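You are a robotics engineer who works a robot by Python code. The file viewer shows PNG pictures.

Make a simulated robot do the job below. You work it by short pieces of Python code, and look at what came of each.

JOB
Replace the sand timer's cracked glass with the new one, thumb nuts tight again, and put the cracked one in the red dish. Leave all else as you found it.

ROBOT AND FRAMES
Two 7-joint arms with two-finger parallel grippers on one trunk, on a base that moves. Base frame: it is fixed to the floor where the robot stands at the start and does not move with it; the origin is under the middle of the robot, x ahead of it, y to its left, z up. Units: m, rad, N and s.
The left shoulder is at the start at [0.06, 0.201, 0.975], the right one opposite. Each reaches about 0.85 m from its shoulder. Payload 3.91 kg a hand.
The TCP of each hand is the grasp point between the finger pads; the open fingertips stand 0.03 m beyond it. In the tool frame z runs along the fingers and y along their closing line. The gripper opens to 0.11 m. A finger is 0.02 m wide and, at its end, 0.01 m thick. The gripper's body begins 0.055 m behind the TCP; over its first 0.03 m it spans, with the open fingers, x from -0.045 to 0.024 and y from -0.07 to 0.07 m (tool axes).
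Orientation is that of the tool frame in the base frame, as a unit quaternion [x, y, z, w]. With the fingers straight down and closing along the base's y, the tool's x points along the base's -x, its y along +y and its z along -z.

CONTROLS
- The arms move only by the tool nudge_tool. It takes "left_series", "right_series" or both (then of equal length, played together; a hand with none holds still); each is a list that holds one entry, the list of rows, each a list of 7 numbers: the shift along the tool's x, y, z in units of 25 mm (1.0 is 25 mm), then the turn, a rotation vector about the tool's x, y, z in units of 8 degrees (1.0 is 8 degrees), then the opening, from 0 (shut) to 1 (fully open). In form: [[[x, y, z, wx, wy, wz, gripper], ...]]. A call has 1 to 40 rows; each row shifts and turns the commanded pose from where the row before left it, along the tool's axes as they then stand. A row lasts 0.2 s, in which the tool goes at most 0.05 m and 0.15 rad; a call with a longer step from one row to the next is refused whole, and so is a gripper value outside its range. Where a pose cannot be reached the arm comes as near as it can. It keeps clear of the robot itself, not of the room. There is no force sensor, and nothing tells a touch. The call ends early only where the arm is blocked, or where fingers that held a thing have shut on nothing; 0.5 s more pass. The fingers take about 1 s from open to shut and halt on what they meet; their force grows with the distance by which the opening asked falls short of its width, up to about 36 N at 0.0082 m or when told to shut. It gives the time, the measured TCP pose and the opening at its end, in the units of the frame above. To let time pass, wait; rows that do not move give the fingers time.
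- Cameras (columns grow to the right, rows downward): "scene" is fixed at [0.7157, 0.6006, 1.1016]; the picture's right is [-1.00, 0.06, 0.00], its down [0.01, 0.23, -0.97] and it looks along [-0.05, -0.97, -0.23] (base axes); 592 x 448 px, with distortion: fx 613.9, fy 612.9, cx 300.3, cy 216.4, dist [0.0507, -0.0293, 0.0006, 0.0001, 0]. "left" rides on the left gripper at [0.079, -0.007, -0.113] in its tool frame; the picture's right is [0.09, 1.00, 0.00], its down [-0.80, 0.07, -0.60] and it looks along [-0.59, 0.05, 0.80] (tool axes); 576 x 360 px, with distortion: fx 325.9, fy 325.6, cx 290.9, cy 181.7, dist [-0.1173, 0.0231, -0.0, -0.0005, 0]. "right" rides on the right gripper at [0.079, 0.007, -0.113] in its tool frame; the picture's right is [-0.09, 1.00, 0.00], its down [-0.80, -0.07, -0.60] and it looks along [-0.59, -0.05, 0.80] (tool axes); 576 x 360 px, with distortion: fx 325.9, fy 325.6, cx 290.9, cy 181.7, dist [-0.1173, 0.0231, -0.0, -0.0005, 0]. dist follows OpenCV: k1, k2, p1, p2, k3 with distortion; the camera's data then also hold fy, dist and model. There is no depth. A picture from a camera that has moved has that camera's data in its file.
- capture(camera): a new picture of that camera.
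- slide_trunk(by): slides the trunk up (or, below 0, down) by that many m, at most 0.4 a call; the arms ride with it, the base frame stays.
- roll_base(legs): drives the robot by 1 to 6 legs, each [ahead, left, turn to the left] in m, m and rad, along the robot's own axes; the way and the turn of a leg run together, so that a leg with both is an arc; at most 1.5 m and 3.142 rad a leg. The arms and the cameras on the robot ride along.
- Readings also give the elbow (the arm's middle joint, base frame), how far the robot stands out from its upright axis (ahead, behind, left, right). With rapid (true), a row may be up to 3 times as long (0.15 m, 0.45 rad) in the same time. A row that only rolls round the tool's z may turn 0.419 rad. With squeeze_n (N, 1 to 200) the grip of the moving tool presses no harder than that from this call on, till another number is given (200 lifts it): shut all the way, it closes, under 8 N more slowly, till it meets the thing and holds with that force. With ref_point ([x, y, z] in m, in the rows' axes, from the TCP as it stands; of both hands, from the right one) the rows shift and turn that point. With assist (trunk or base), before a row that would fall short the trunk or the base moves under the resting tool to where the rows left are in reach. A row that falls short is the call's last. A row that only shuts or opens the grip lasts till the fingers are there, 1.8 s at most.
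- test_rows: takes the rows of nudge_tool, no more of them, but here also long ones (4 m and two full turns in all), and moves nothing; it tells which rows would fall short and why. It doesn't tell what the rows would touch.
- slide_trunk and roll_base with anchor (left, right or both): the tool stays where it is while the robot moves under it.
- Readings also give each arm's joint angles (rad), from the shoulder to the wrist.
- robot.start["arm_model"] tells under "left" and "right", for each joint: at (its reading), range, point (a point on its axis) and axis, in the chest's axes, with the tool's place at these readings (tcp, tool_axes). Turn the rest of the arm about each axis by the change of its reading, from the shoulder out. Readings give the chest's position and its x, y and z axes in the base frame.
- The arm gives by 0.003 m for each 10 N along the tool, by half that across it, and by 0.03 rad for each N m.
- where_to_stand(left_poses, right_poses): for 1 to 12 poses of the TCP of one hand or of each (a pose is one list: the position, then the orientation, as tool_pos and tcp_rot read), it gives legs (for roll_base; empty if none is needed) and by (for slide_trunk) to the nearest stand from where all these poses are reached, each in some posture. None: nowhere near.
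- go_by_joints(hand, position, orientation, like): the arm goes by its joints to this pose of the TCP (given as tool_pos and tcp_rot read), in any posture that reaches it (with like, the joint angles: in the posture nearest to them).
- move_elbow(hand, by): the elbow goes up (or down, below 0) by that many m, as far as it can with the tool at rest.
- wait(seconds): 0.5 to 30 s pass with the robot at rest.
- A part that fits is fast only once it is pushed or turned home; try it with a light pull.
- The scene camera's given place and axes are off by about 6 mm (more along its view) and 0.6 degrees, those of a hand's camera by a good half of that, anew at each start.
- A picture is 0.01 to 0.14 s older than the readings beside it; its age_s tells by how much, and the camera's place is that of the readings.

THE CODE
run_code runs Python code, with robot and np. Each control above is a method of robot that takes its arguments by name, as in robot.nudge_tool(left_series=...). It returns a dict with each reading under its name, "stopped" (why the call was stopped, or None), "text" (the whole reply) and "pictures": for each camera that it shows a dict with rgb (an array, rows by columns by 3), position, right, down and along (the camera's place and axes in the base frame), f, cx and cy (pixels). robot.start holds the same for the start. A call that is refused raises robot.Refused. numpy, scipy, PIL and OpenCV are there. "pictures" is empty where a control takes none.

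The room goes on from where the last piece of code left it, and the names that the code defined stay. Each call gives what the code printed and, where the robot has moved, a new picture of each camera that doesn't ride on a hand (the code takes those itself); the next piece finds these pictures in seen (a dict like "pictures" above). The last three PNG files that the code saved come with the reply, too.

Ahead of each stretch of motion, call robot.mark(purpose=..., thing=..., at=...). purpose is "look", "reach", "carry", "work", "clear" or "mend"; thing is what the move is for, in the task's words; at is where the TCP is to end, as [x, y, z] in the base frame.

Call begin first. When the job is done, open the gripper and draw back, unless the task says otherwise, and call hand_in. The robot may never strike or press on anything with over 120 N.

Request:
begin()

```text
The code runs in /workdir/runs/start0.
t: 0.0
left_tool_pos: [0.4435, -0.0401, 1.0796]
left_tcp_rot: [0.0, 1.0, 0.0, -0.001]
left_grip_width: 0.11
left_joint angles: [-0.757, 0.639, -0.079, 1.138, -0.222, 1.592, 0.71]
left_elbow: [0.2074, 0.1628, 1.2798]
right_tool_pos: [0.2976, -0.3325, 1.0563]
right_tcp_rot: [0.0, 1.0, 0.001, -0.001]
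right_grip_width: 0.1098
right_joint angles: [0.302, -0.223, 0.164, 1.838, -0.311, 1.477, -0.119]
right_elbow: [-0.0123, -0.2942, 1.2931]
trunk travel left (down, up): [-0.419, 0.171]
robot x, y, heading: [0.0034, -0.0002, 0.0]
stands out: [0.497, 0.287, 0.298, 0.401]
chest position: [0.0014, -0.0015, 0.9751]
chest axes: [[1.0, 0.0, -0.0012], [0.0, 1.0, 0.0008], [0.0012, -0.0008, 1.0]]
at 0 s; pictures: scene
```

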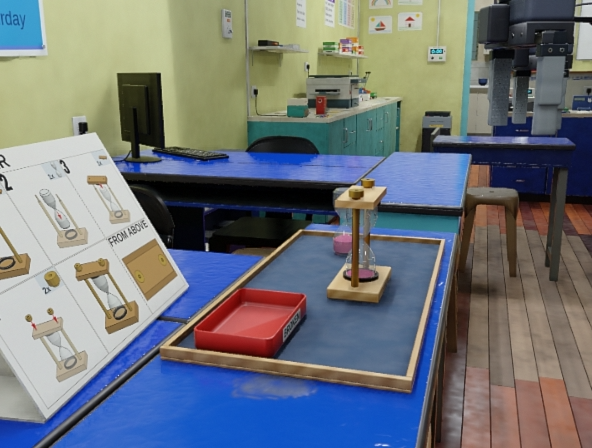

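```python
from PIL import Image
import cv2, json
print(robot.start.keys())
print(robot.start['text'])
print(robot.start['arm_model'])
def save(p,name,s=2,crop=None):
    im=Image.fromarray(p['rgb'])
    if crop: im=im.crop(crop)
    im=im.resize((int(im.width*s),int(im.height*s)),Image.LANCZOS); im.save(name)
P={}
for c in ['scene','left','right']:
    r=robot.capture(camera=c)
    p=r['pictures'][c]; P[c+'0']=p
    print({k:v for k,v in p.items() if k!='rgb'})
    save(p,c+'.png',2)
```

```text
dict_keys(['stopped', 'text', 't', 'left_tool_pos', 'left_tcp_rot', 'left_grip_width', 'left_joint angles', 'left_elbow', 'right_tool_pos', 'right_tcp_rot', 'right_grip_width', 'right_joint angles', 'right_elbow', 'trunk travel left (down, up)', 'robot x, y, heading', 'stands out', 'chest position', 'chest axes', 'pictures', 'arm_model'])
t: 0.0
left_tool_pos: [0.4435, -0.0401, 1.0796]
left_tcp_rot: [0.0, 1.0, 0.0, -0.001]
left_grip_width: 0.11
left_joint angles: [-0.757, 0.639, -0.079, 1.138, -0.222, 1.592, 0.71]
left_elbow: [0.2074, 0.1628, 1.2798]
right_tool_pos: [0.2976, -0.3325, 1.0563]
right_tcp_rot: [0.0, 1.0, 0.001, -0.001]
right_grip_width: 0.1098
right_joint angles: [0.302, -0.223, 0.164, 1.838, -0.311, 1.477, -0.119]
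right_elbow: [-0.0123, -0.2942, 1.2931]
trunk travel left (down, up): [-0.419, 0.171]
robot x, y, heading: [0.0034, -0.0002, 0.0]
stands out: [0.497, 0.287, 0.298, 0.401]
chest position: [0.0014, -0.0015, 0.9751]
chest axes: [[1.0, 0.0, -0.0012], [0.0, 1.0, 0.0008], [0.0012, -0.0008, 1.0]]
{'left': {'at': [-0.75817, 0.63827, -0.07767, 1.13865, -0.22148, 1.59244, 0.71087], 'range': [[-2.25147, 2.25147], [-1.46608, 2.05949], [-2.56563, 2.56563], [0.03491, 2.6529], [-2.86234, 2.86234], [-2.00713, 2.00713], [-3.00197, 3.00197]], 'point': [[0.059, 0.1469, -0.151], [0.0588, 0.2022, 0.0001], [0.1026, 0.1912, 0.0909], [0.2047, 0.1655, 0.3028], [0.2803, 0.1004, 0.3052], [0.441, -0.038, 0.3101], [0.4411, -0.0381, 0.2401]], 'axis': [[-0.0011, 0.3437, 0.9391], [0.6879, 0.6818, -0.2487], [-0.4315, 0.1087, -0.8956], [0.6405, 0.736, -0.2193], [-0.7576, 0.6523, -0.0235], [0.6525, 0.7578, 0.0004], [-0.0016, 0.0009, 1.0]], 'slides': [False, False, False, False, False, False, False], 'tcp': [0.4413, -0.0382, 0.1051], 'tool_axes': [[-1.0, 0.0, -0.0016], [0.0, 1.0, -0.0009], [0.0016, -0.0009, -1.0]]}, 'right': {'at': [0.30264, -0.22288, 0.16441, 1.83818, -0.31137, 1.47672, -0.11921], 'range': [[-2.25147, 2.25147], [-1.46608, 2.05949], [-2.56563, 2.56563], [0.03491, 2.6529], [-2.86234, 2.86234], [-2.00713, 2.00713], [-3.00197, 3.00197]], 'point': [[0.059, -0.1455, -0.1508], [0.0588, -0.2006, 0.0005], [0.0373, -0.2281, 0.0957], [-0.0129, -0.2924, 0.3178], [0.0858, -0.3043, 0.3085], [0.2956, -0.3294, 0.2889], [0.2957, -0.3294, 0.2189]], 'axis': [[0.0012, 0.3421, -0.9397], [0.2977, 0.8969, 0.3269], [-0.2121, -0.2718, 0.9387], [0.1413, 0.9419, 0.3046], [0.9887, -0.1185, -0.0924], [0.1189, 0.9929, -0.0005], [0.0015, -0.0007, -1.0]], 'slides': [False, False, False, False, False, False, False], 'tcp':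 [0.2959, -0.3295, 0.0839], 'tool_axes': [[-1.0, 0.0, -0.0015], [0.0, 1.0, -0.0007], [0.0015, -0.0007, -1.0]]}}
{'position': array([0.7157, 0.6006, 1.1016]), 'right': array([-0.9984,  0.0557,  0.    ]), 'down': array([ 0.0128,  0.229 , -0.9733]), 'along': array([-0.0542, -0.9718, -0.2294]), 'f': 613.9, 'cx': 300.3, 'cy': 216.4, 'fy': 612.9, 'dist': array([ 0.0507, -0.0293,  0.0006,  0.0001,  0.    ]), 'model': 'radial', 'age_s': 0.085}
{'position': array([ 0.3662, -0.0486,  1.1922]), 'right': array([-8.89e-02,  9.96e-01,  9.00e-04]), 'down': array([0.8015, 0.071 , 0.5937]), 'along': array([ 0.5913,  0.0535, -0.8047]), 'f': 325.9, 'cx': 290.9, 'cy': 181.7, 'fy': 325.6, 'dist': array([-0.1173,  0.0231, -0.    , -0.0005,  0.    ]), 'model': 'radial', 'age_s': 0.095}
{'position': array([ 0.2201, -0.3247,  1.1704]), 'right': array([ 8.830e-02,  9.961e-01, -4.000e-04]), 'down': array([ 0.8012, -0.0707,  0.5943]), 'along': array([ 0.5919, -0.0528, -0.8042]), 'f': 325.9, 'cx': 290.9, 'cy': 181.7, 'fy': 325.6, 'dist': array([-0.1173,  0.0231, -0.    , -0.0005,  0.    ]), 'model': 'radial', 'age_s': 0.081}
at 0 s; pictures: scene.png, left.png, right.png
```

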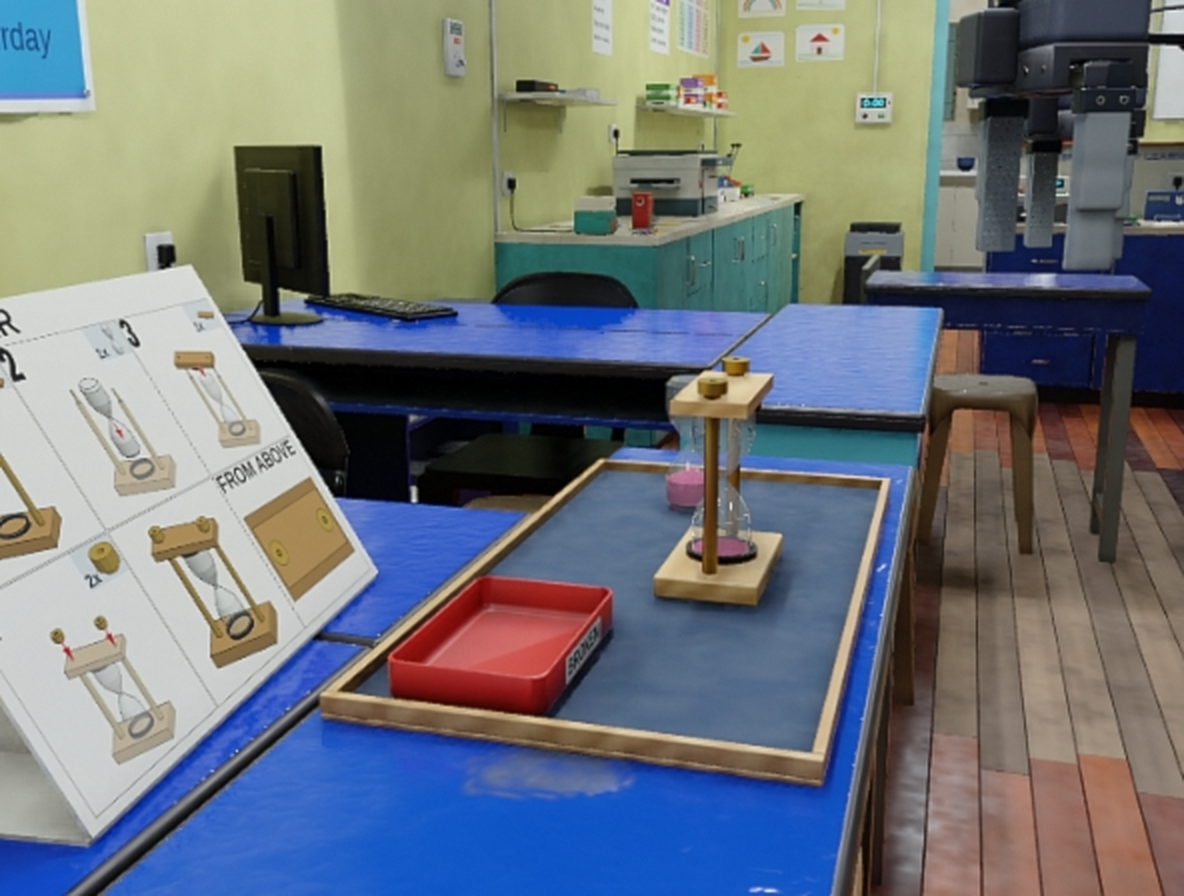

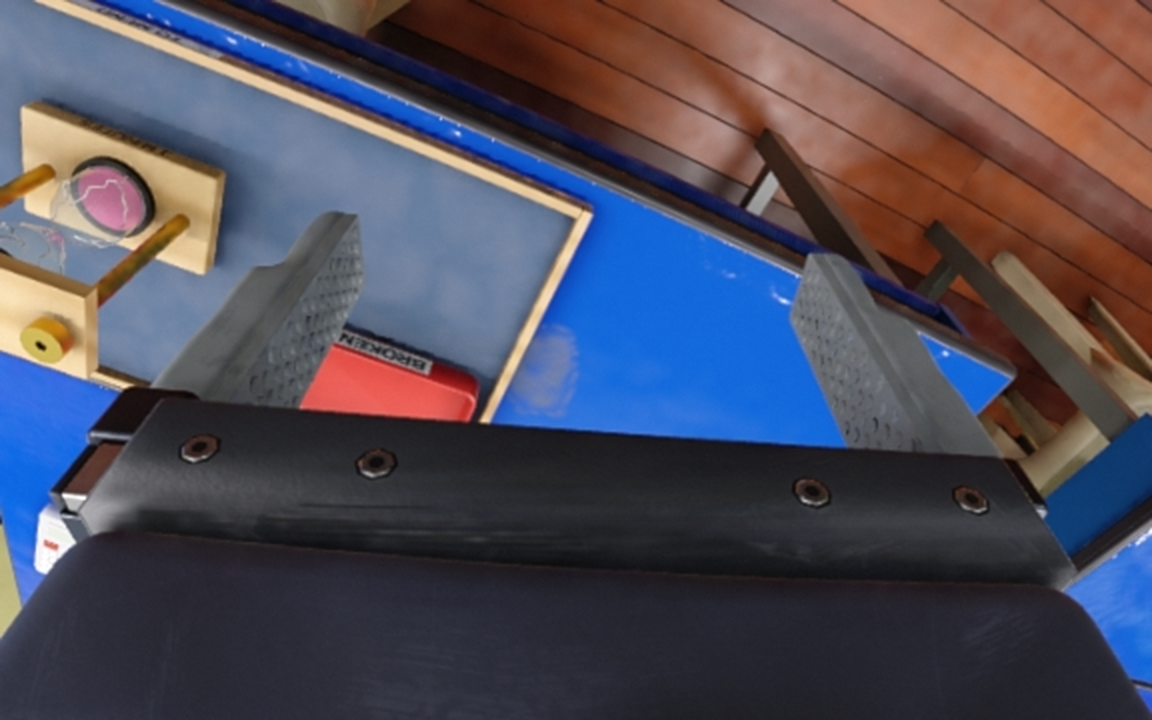

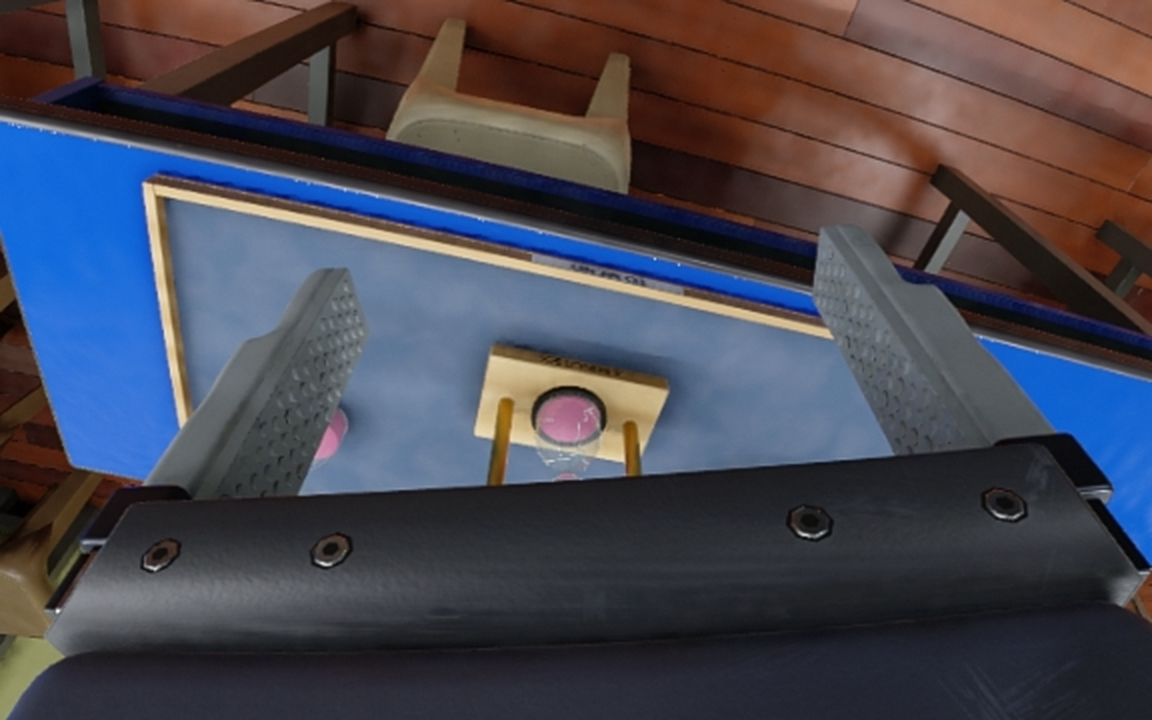

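```python
save(P['scene0'],'a.png',5,(0,120,200,430))
save(P['scene0'],'b.png',8,(310,165,410,310))
save(P['left0'],'c.png',7,(0,30,140,210))
```

```text
at 0 s; pictures: a.png, b.png, c.png
```

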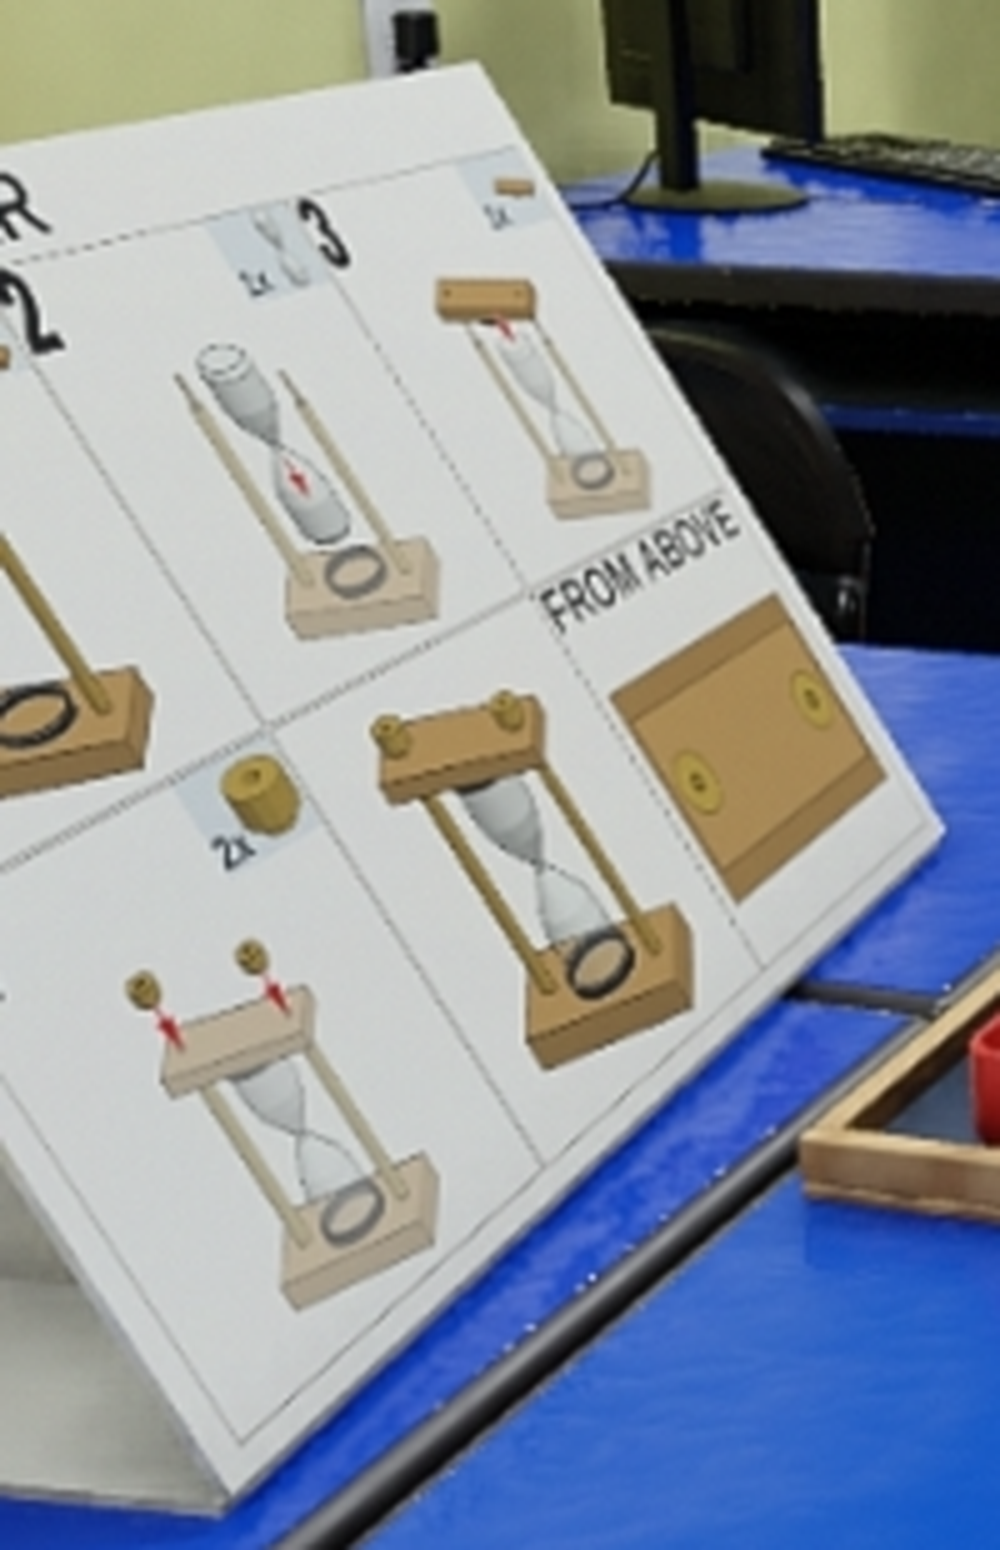

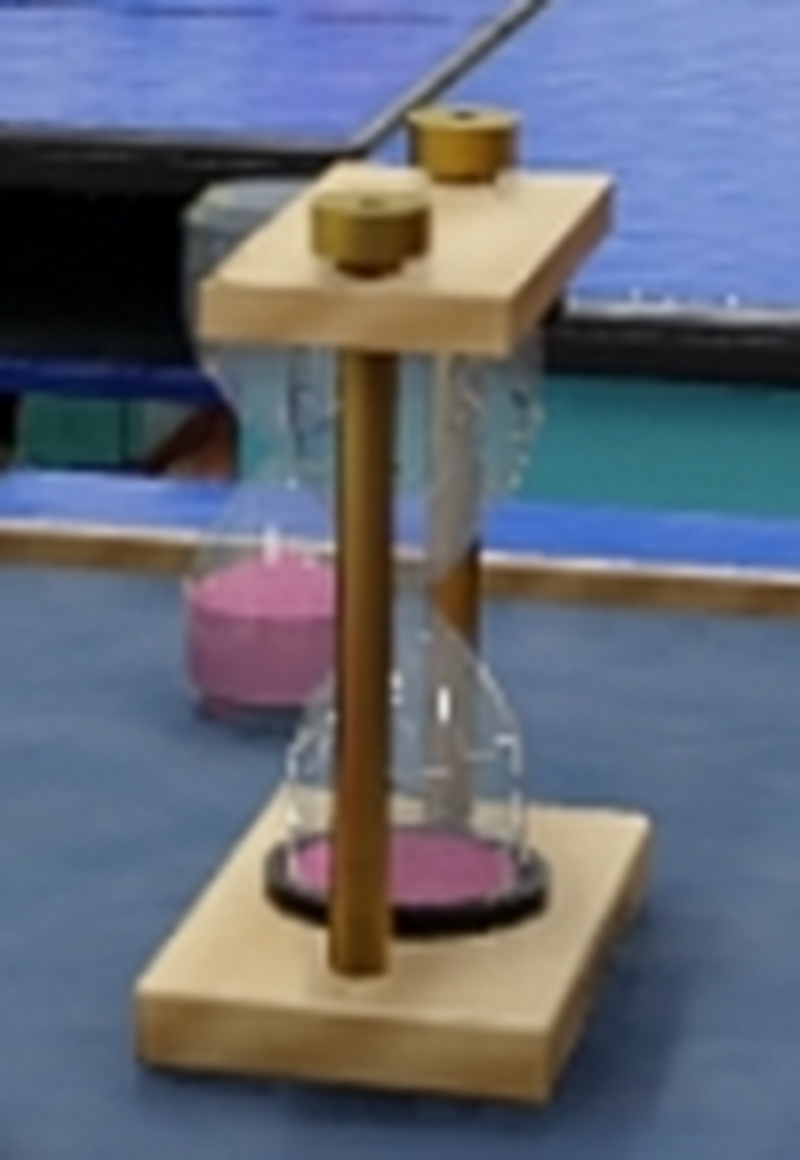

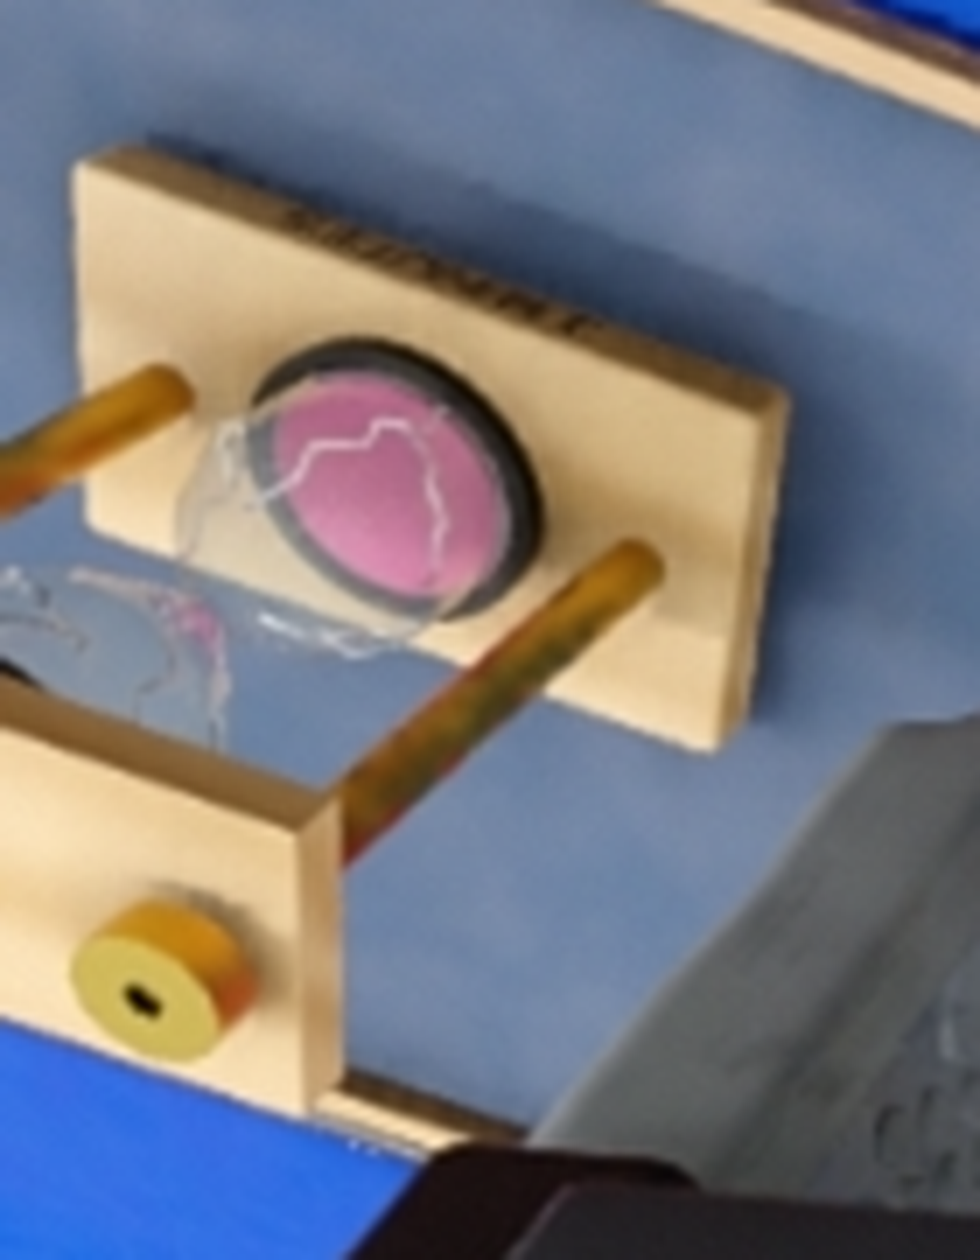

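```python
from scipy.spatial.transform import Rotation as R
from scipy.optimize import least_squares
np.set_printoptions(precision=4,suppress=True,linewidth=160)
def K(p): return np.array([[p['f'],0,p['cx']],[0,p.get('fy',p['f']),p['cy']],[0,0,1.]])
def Rc(p):
    M=np.array([p['right'],p['down'],p['along']]).T
    U,_,V=np.linalg.svd(M); return U@V
def ray(p,uv):
    n=cv2.undistortPointsIter(np.array([[uv]],float),K(p),np.array(p['dist'],float),None,None,(cv2.TERM_CRITERIA_COUNT|cv2.TERM_CRITERIA_EPS,100,1e-10))[0,0]
    d=Rc(p)@np.array([n[0],n[1],1]); return np.array(p['position'],float),d/np.linalg.norm(d)
def proj(p,X):
    X=np.atleast_2d(np.array(X,float)); c=(X-p['position'])@Rc(p)
    x=c[:,0]/c[:,2]; y=c[:,1]/c[:,2]; k1,k2,p1,p2,k3=p['dist']; r2=x*x+y*y
    f=1+k1*r2+k2*r2**2+k3*r2**3
    xd=x*f+2*p1*x*y+p2*(r2+2*x*x); yd=y*f+p1*(r2+2*y*y)+2*p2*x*y
    return np.c_[p['f']*xd+p['cx'],p['fy']*yd+p['cy']]
def tri(*obs):
    A=np.zeros((3,3));b=np.zeros(3)
    rs=[ray(p,uv) for p,uv in obs]
    for o,d in rs:
        M=np.eye(3)-np.outer(d,d);A+=M;b+=M@o
    X=np.linalg.solve(A,b)
    return X,[round(float(np.linalg.norm(np.cross(X-o,d))),4) for o,d in rs]
def onz(p,uv,z):
    o,d=ray(p,uv); return o+d*(z-o[2])/d[2]
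def cp(o,s): return lambda x,y:(o[0]+(x+.5)/s-.5,o[1]+(y+.5)/s-.5)
S=cp((310,165),8);L=cp((0,30),7)
s0,l0,r0=P['scene0'],P['left0'],P['right0']
for n,a,b in [('base far +y',(137,990),(716,752)),('base near +y',(552,1030),(757,418)),('base near -y',(650,820),(75,165)),('nutL',(371,203),(142,998)),('top near +y',(510,300),(298,832)),('top far +y',(202,283),(305,1115)),('rodL foot',(360,968),(635,567)),('base near +y bot',(550,1100),(790,395))]:
    print(n,*tri((s0,S(*a)),(l0,L(*b))))
save(r0,'a.png',6,(140,150,360,260))
save(s0,'b.png',4,(150,210,460,410))
save(l0,'c.png',4,(100,0,340,230))
```

```text
base far +y [ 0.6216 -0.3172  0.7661] [0.0014, 0.0014]
base near +y [ 0.5435 -0.29    0.7664] [0.0015, 0.0015]
base near -y [ 0.4976 -0.4226  0.7652] [0.0016, 0.0016]
nutL [ 0.5776 -0.3258  0.9234] [0.0006, 0.0006]
top near +y [ 0.5544 -0.2996  0.9093] [0.0009, 0.0009]
top far +y [ 0.6109 -0.3193  0.9093] [0.0006, 0.0006]
rodL foot [ 0.5766 -0.323   0.7681] [0.0011, 0.0011]
base near +y bot [ 0.5437 -0.2896  0.7523] [0.0013, 0.0013]
at 0 s; pictures: a.png, b.png, c.png
```

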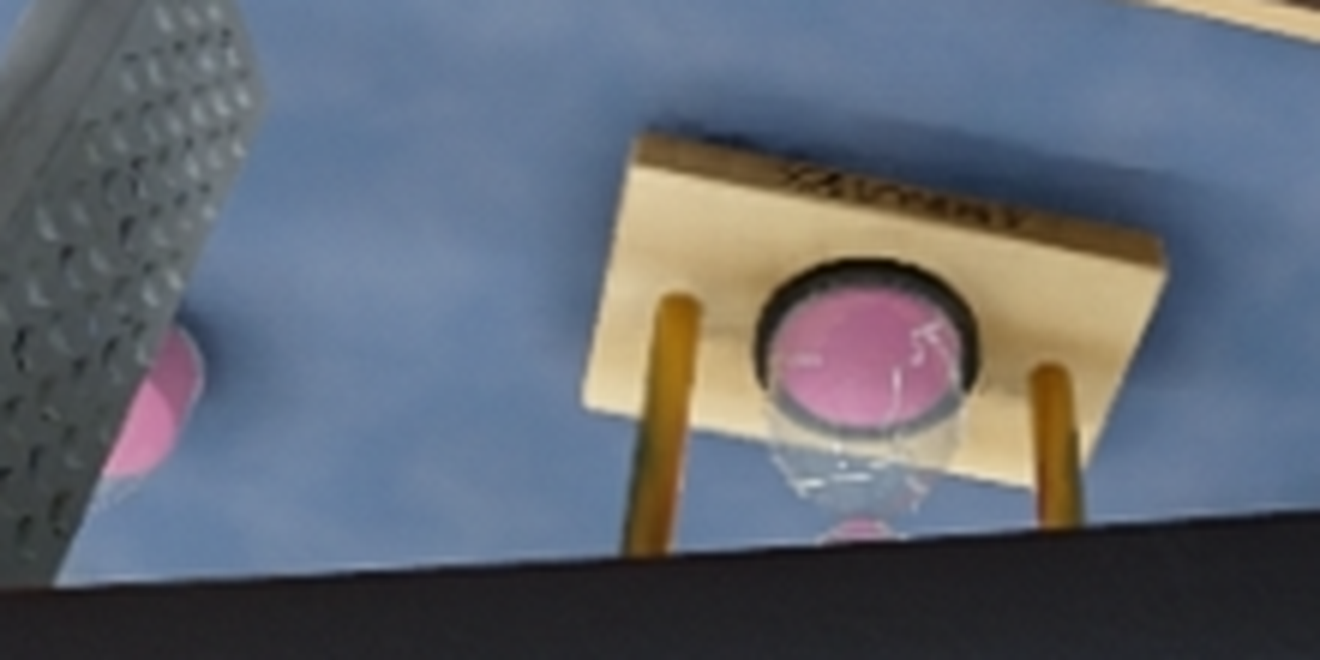

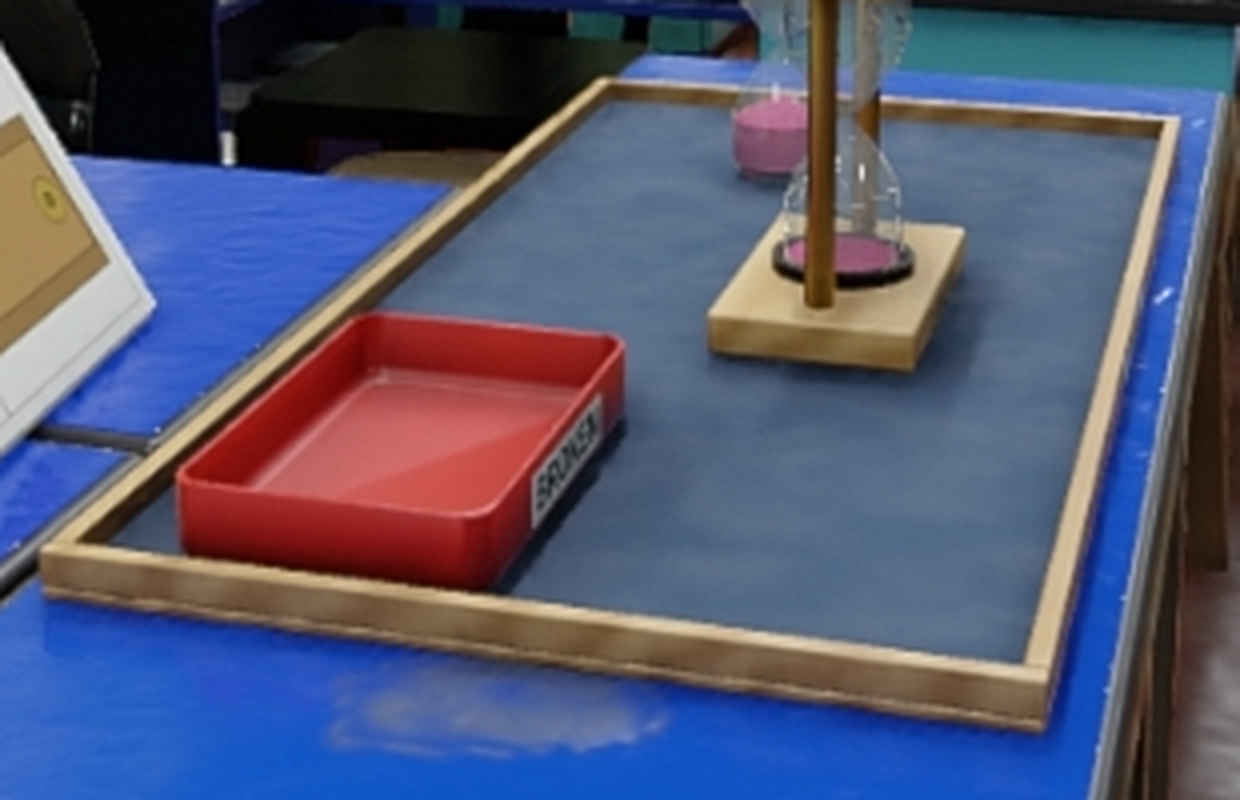

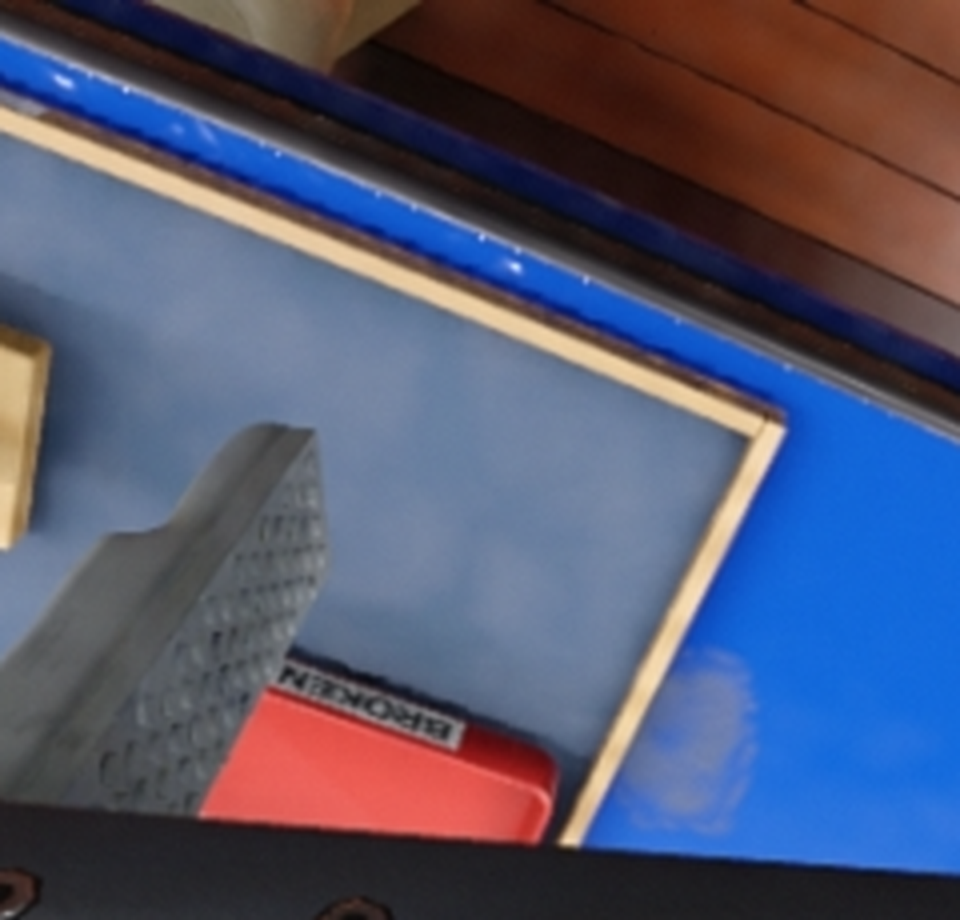

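```python
Rr=cp((140,150),6);S2=cp((150,210),4);L2=cp((100,0),4)
print('base near +y',*tri((s0,S(552,1030)),(l0,L(757,418)),(r0,Rr(1167,272))))
print('base near -y',*tri((s0,S(650,820)),(l0,L(75,165)),(r0,Rr(632,162))))
print('base far -y',*tri((l0,L(88,520)),(r0,Rr(583,403))))
print('LR only',*tri((l0,L(757,418)),(r0,Rr(1167,272))),*tri((l0,L(75,165)),(r0,Rr(632,162))))
print('tray near +y',*tri((s0,S2(1048,682)),(l0,L2(786,428))))
print('tray near -y',*tri((s0,S2(1180,117)),(r0,(143/2,183/2))))
for n,uv in [('tray far +y',(42,548)),('tray far -y',(603,77))]: print(n,onz(s0,S2(*uv),0.765))
print('dish near +y',*tri((s0,S2(487,513)),(l0,L2(545,792))))
for n,uv in [('dish far +y',(180,480)),('dish far -y',(365,313)),('dish near -y',(622,338)),('near +y',(487,513))]: print(n,onz(s0,S2(*uv),0.782))
print('nutR',onz(s0,S(463,116),0.9234))
print('new glass base', onz(s0,S(275,700),0.752))
print('new glass sand top', tri((s0,S(275,597)),(r0,Rr(105,420))))
```

```text
base near +y [ 0.544  -0.2865  0.7695] [0.0016, 0.0034, 0.0025]
base near -y [ 0.4984 -0.42    0.7674] [0.0011, 0.0028, 0.002]
base far -y [ 0.5715 -0.444   0.774 ] [0.0035, 0.0035]
LR only [ 0.5399 -0.2852  0.7756] [0.0019, 0.0019] [ 0.4961 -0.4181  0.7711] [0.002, 0.002]
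tray near +y [ 0.5531 -0.0252  0.7614] [0.0023, 0.0023]
tray near -y [ 0.3419 -0.6383  0.7572] [0.0016, 0.0016]
tray far +y [ 0.8514 -0.1235  0.765 ]
tray far -y [ 0.6427 -0.7058  0.765 ]
dish near +y [ 0.7114 -0.1085  0.7789] [0.001, 0.001]
dish far +y [ 0.8091 -0.1341  0.782 ]
dish far -y [ 0.7566 -0.2858  0.782 ]
dish near -y [ 0.6609 -0.2534  0.782 ]
near +y [ 0.7121 -0.1034  0.782 ]
nutR [ 0.5438 -0.4256  0.9234]
new glass base [ 0.5636 -0.5663  0.752 ]
new glass sand top (array([ 0.5644, -0.5789,  0.7776]), [0.0031, 0.0031])
at 0 s; pictures: none, as the robot has not moved
```

```python
C=np.array([0.5605,-0.3730,0]); th=np.radians(-19.0)
V=np.array([np.cos(th),np.sin(th),0]);U=np.array([-np.sin(th),np.cos(th),0]);Z=np.array([0,0,1.])
def T(v,u,z): return C+v*V+u*U+z*Z
def toT(X): X=np.array(X)-C; return np.array([X@V,X@U,X[2]])
for n,uv in [('stool1',(455/2,20/2)),('stool2',(620/2,56/2)),('tleg1',(347/2,5/2)),('tleg2',(943/2,167/2)),('tleg3',(1105/2,225/2))]:
    X=onz(r0,uv,0);print(n,X,toT(X))
for uv in [(0,52),(300,112),(560,182)]:
    X=onz(r0,uv,0.745);print('edge',X,toT(X))
for n,uv in [('board corner -y',(189,287)),('board +y',(46,420))]:
    X=onz(s0,uv,0.745);print(n,X,toT(X))
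AM=robot.start['arm_model']
def fk(hand,q,full=False):
    m=AM[hand];Rm=np.eye(3);t=np.zeros(3);pts=[]
    for i in range(7):
        a=np.array(m['axis'][i]);a=a/np.linalg.norm(a);p=np.array(m['point'][i])
        pts.append(Rm@p+t)
        Ri=R.from_rotvec(a*(q[i]-m['at'][i])).as_matrix()
        t=t+Rm@(p-Ri@p);Rm=Rm@Ri
    P_=Rm@np.array(m['tcp'])+t;Rt=Rm@np.array(m['tool_axes']).T
    return (P_,Rt,np.array(pts)) if full else (P_,Rt)
def ik(hand,pos,Rt,q0,chest,head):
    Rh=R.from_euler('z',head).as_matrix();p=Rh.T@(np.array(pos)-chest);Rd=Rh.T@Rt
    rg=np.array(AM[hand]['range']);q0=np.clip(q0,rg[:,0]+1e-3,rg[:,1]-1e-3)
    def f(q):
        a,b=fk(hand,q);return np.r_[(a-p)*10,R.from_matrix(b@Rd.T).as_rotvec()*2,(q-q0)*0.02]
    s=least_squares(f,q0,bounds=(rg[:,0],rg[:,1]));a,b,pts=fk(hand,s.x,True)
    return s.x,np.linalg.norm(s.fun[:6]),pts@Rh.T+chest
def Rdown(yaw): # yaw 0: start orientation
    return R.from_euler('z',yaw).as_matrix()@np.diag([-1.,1,-1])
def Rxz(x,z):
    z=np.array(z,float);z/=np.linalg.norm(z);x=np.array(x,float);x=x-z*(x@z);x/=np.linalg.norm(x);return np.c_[x,np.cross(z,x),z]
def pose(p,Rm): return list(map(float,p))+list(map(float,R.from_matrix(Rm).as_quat()))
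RL=Rxz(Z,-U)
lp=[pose(T(0,0.06,0.9),RL),pose(T(0,0.06,0.96),RL)]
rp=[pose(T(0,0.0525,0.94),Rdown(th)),pose(T(0,-0.0525,0.94),Rdown(th)),pose([0.735,-0.195,0.88],Rdown(th)),pose([0.735,-0.195,0.95],Rdown(th)),pose([0.564,-0.577,0.88],Rdown(th)),pose(T(-0.07,-0.14,0.783),Rdown(th))]
print(robot.where_to_stand(left_poses=lp,right_poses=rp)['text'])
ql=np.array(robot.start['left_joint angles']);qr=np.array(robot.start['right_joint angles'])
for (bv,bu,hz,hd) in [(-0.52,0.2,0.975,th),(-0.52,0.2,1.03,th)]:
    ch=T(bv,bu,hz);print('chest',ch)
    for p in lp:
        q,e,pts=ik('left',p[:3],R.from_quat(p[3:]).as_matrix(),ql,ch,hd);print('L',q,round(e,3),toT(pts[3]))
    for p in rp:
        q,e,pts=ik('right',p[:3],R.from_quat(p[3:]).as_matrix(),qr,ch,hd);print('R',q,round(e,3),toT(pts[3]))
save(s0,'a.png',7,(460,0,592,150))
```

```text
stool1 [ 0.3604 -0.5476  0.    ] [-0.1324 -0.2302  0.    ]
stool2 [ 0.4436 -0.2801  0.    ] [-0.1407  0.0498  0.    ]
tleg1 [ 0.3159 -0.7216  0.    ] [-0.1178 -0.4092  0.    ]
tleg2 [0.6794 0.3231 0.    ] [-0.1142  0.6969  0.    ]
tleg3 [0.8211 0.7119 0.    ] [-0.1068  1.1106  0.    ]
edge [ 0.2785 -0.7289  0.745 ] [-0.1507 -0.4283  0.745 ]
edge [ 0.4127 -0.3291  0.745 ] [-0.1541 -0.0066  0.745 ]
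edge [0.5757 0.1208 0.745 ] [-0.1464  0.4719  0.745 ]
board corner -y [ 0.8493 -0.3981  0.745 ] [0.2813 0.0703 0.745 ]
board +y [0.9488 0.003  0.745 ] [0.2447 0.482  0.745 ]
legs: [[0.225, 0.0, 0.0]]
by: 0.0
chest [ 0.1339 -0.0146  0.975 ]
L [-0.0534  1.1464  0.2548  1.449   1.375   0.9962  0.628 ] 0.001 [-0.1538  0.4346  1.1118]
L [-0.1179  1.0123  0.2217  1.4749  1.4036  1.0058  0.7358] 0.001 [-0.1767  0.4321  1.1552]
R [-0.1326  0.6129  0.1489  1.4152 -0.4468  1.247   0.4305] 0.0 [-0.2688 -0.071   1.2444]
R [ 0.0719  0.5348  0.137   1.4158 -0.443   1.2456  0.2013] 0.0 [-0.2897 -0.1117  1.2448]
R [-0.39    1.2434  0.0822  0.6003 -0.3971  1.4594  0.499 ] 0.001 [-0.1654  0.0766  1.1196]
R [-0.4314  1.2354  0.0864  0.402  -0.3932  1.6632  0.4609] 0.002 [-0.1715  0.0868  1.1261]
R [ 0.3028  0.8107  0.0872  0.9727 -0.4183  1.2962 -0.1432] 0.0 [-0.2276 -0.1489  1.1696]
R [ 0.3331  0.5983  0.0262  1.7562 -0.5232  0.7478  0.0687] 0.0 [-0.2816 -0.1546  1.2169]
chest [ 0.1339 -0.0146  1.03  ]
L [0.0139 1.2827 0.2984 1.3949 1.3128 0.9776 0.5597] 0.001 [-0.1372  0.4395  1.1191]
L [-0.0591  1.1346  0.2515  1.4525  1.3788  0.9974  0.6358] 0.001 [-0.1555  0.4343  1.1708]
R [-0.1147  0.6783  0.1142  1.4897 -0.4665  1.1008  0.4469] 0.0 [-0.2508 -0.0678  1.2864]
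R [ 0.0937  0.6003  0.1077  1.4903 -0.4636  1.0997  0.2184] 0.0 [-0.2714 -0.1128  1.2867]
R [-0.3625  1.2928  0.072   0.672  -0.4027  1.3363  0.5132] 0.001 [-0.1574  0.076   1.1575]
R [-0.3982  1.2353  0.0841  0.5704 -0.3958  1.4975  0.4933] 0.001 [-0.1672  0.0776  1.1778]
R [ 0.3314  0.8763  0.0765  1.0235 -0.4285  1.1757 -0.1315] 0.0 [-0.2158 -0.154   1.2052]
R [ 0.337   0.7268 -0.0266  1.7482 -0.5543  0.6164  0.0927] 0.0 [-0.2495 -0.1568  1.2427]
at 0 s; pictures: scene, a.png
```

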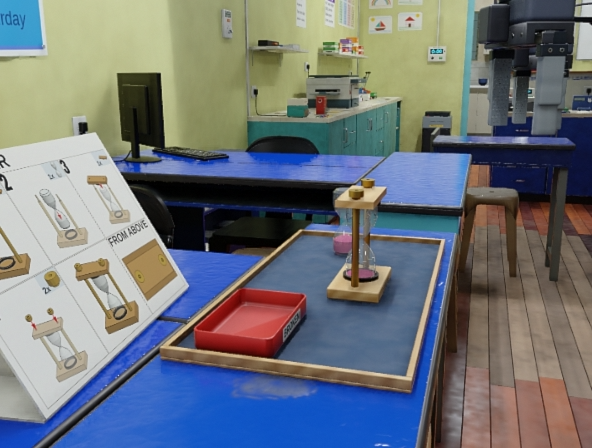

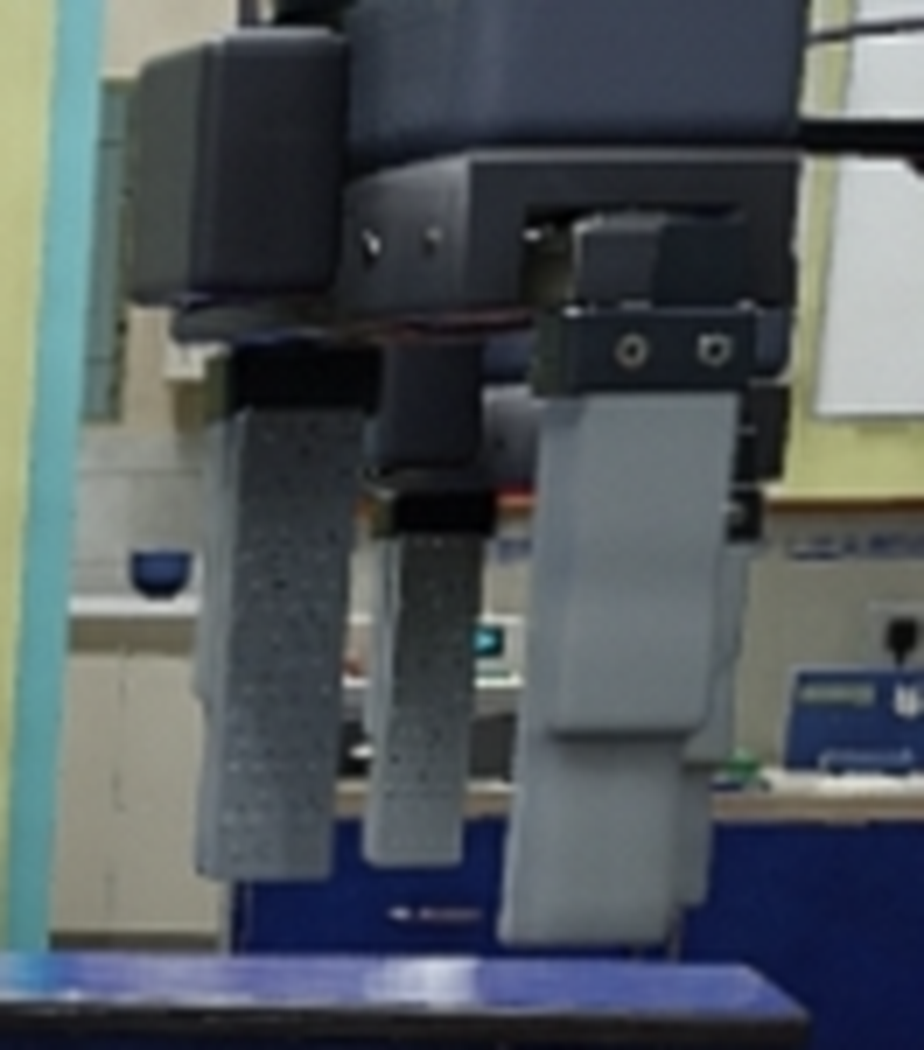

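```python
tg=T(-0.505,0.2,0)[:2]-np.array([0.0034,0])
Vm=np.array([[np.sin(th),-(1-np.cos(th))],[1-np.cos(th),np.sin(th)]])/th
a,l=np.linalg.solve(Vm,tg);print(a,l)
robot.mark(purpose='reach',thing='sand timer',at=list(map(float,T(-0.065,0.16,1.08))))
st=robot.roll_base(legs=[[float(a),float(l),float(th)]]);print(st['text'])
LOG=[]
def snap(tag,cams=('scene','left','right')):
    for c in cams:
        r=robot.capture(camera=c);p=r['pictures'][c];p['cam']=c
        p['st']={k:v for k,v in r.items() if k not in('pictures','text')}
        if 'left_tool_pos' not in p['st']: p['st']={k:v for k,v in st.items() if k not in('pictures','text')}
        P[c+tag]=p
for c in ['scene','left','right']:
    P[c+'0']['cam']=c;P[c+'0']['st']={k:v for k,v in robot.start.items() if k not in('pictures','text')}
snap('1');print(P['left1']['st'])
save(P['left1'],'left.png',2);save(P['right1'],'right.png',2)
```

```text
0.14662868091807535 0.0046911180777789675
t: 1.5
left_tool_pos: [0.5483, -0.2051, 1.081]
left_tcp_rot: [0.169, 0.986, 0.0, 0.0]
left_grip_width: 0.11
left_joint angles: [-0.761, 0.635, -0.077, 1.14, -0.222, 1.595, 0.712]
left_elbow: [0.3956, 0.068, 1.2785]
right_tool_pos: [0.314, -0.4317, 1.0573]
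right_tcp_rot: [0.169, 0.986, 0.001, 0.0]
right_grip_width: 0.1098
right_joint angles: [0.302, -0.227, 0.164, 1.84, -0.309, 1.48, -0.12]
right_elbow: [0.0366, -0.2931, 1.29]
trunk travel left (down, up): [-0.419, 0.171]
robot x, y, heading: [0.1459, -0.0219, -0.341]
stands out: [0.495, 0.287, 0.298, 0.401]
chest position: [0.1448, -0.0211, 0.975]
chest axes: [[0.9429, -0.333, -0.0005], [0.333, 0.9429, 0.0009], [0.0002, -0.001, 1.0]]
{'stopped': None, 't': 1.5, 'left_tool_pos': [0.5483, -0.2051, 1.081], 'left_tcp_rot': [0.169, 0.986, 0.0, 0.0], 'left_grip_width': 0.11, 'left_joint angles': [-0.761, 0.635, -0.077, 1.14, -0.222, 1.595, 0.712], 'left_elbow': [0.3956, 0.068, 1.2785], 'right_tool_pos': [0.314, -0.4317, 1.0573], 'right_tcp_rot': [0.169, 0.986, 0.001, 0.0], 'right_grip_width': 0.1098, 'right_joint angles': [0.302, -0.227, 0.164, 1.84, -0.309, 1.48, -0.12], 'right_elbow': [0.0366, -0.2931, 1.29], 'trunk travel left (down, up)': [-0.419, 0.171], 'robot x, y, heading': [0.1459, -0.0219, -0.341], 'stands out': [0.495, 0.287, 0.298, 0.401], 'chest position': [0.1448, -0.0211, 0.975], 'chest axes': [[0.9429, -0.333, -0.0005], [0.333, 0.9429, 0.0009], [0.0002, -0.001, 1.0]]}
at 2 s; pictures: scene, left.png, right.png
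```

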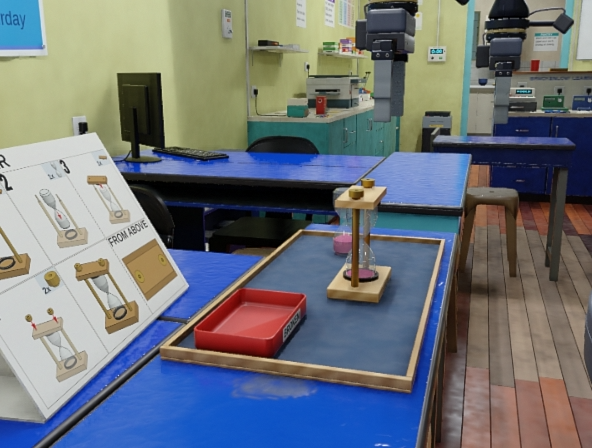

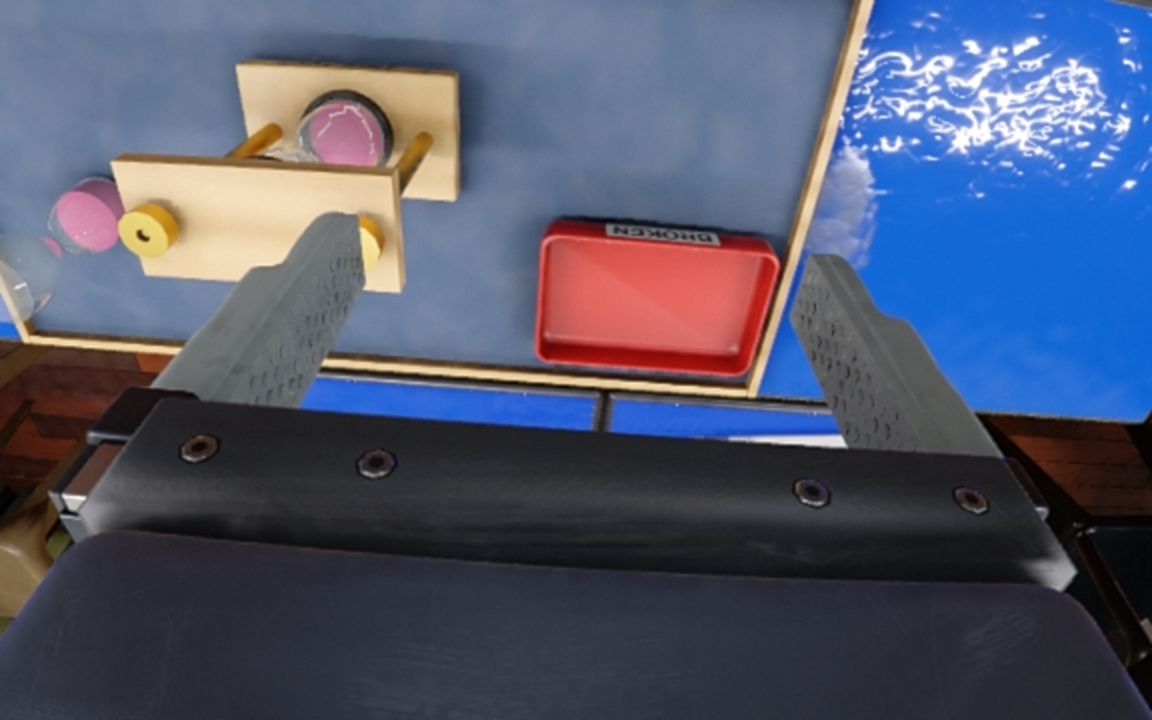

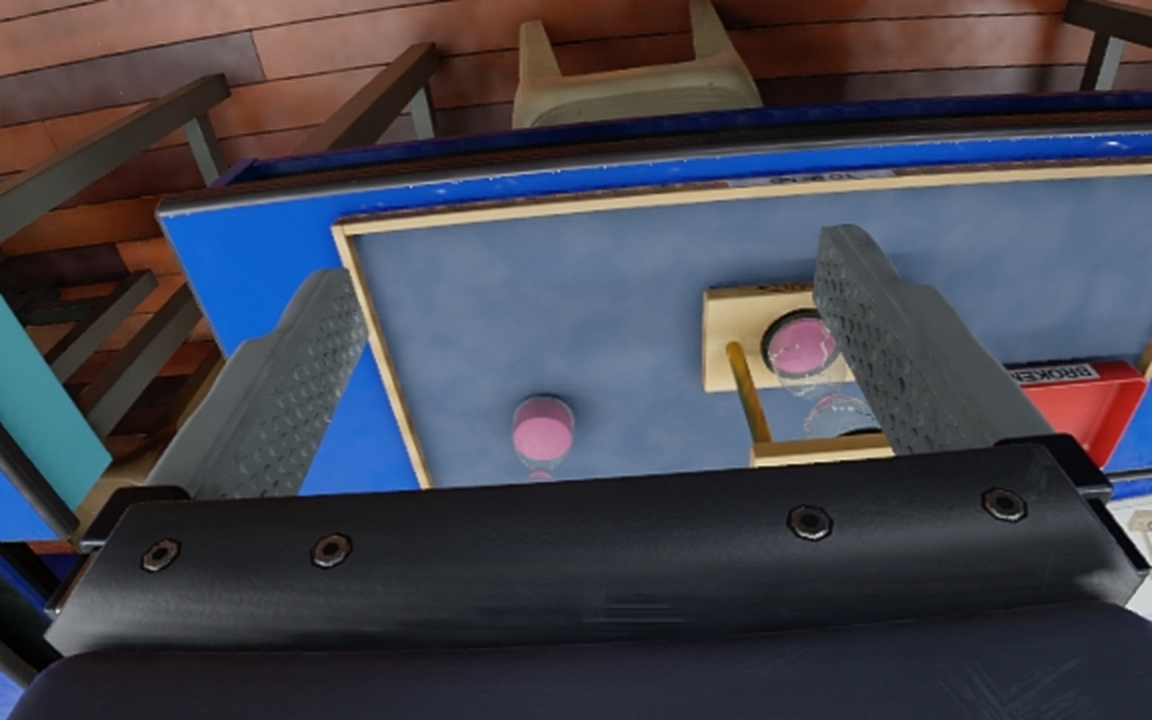

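```python
save(P['left1'],'a.png',6,(10,15,245,160))
save(P['right1'],'b.png',6,(240,130,460,250))
save(P['scene1'],'c.png',5,(340,0,592,140))
```

```text
at 2 s; pictures: a.png, b.png, c.png
```

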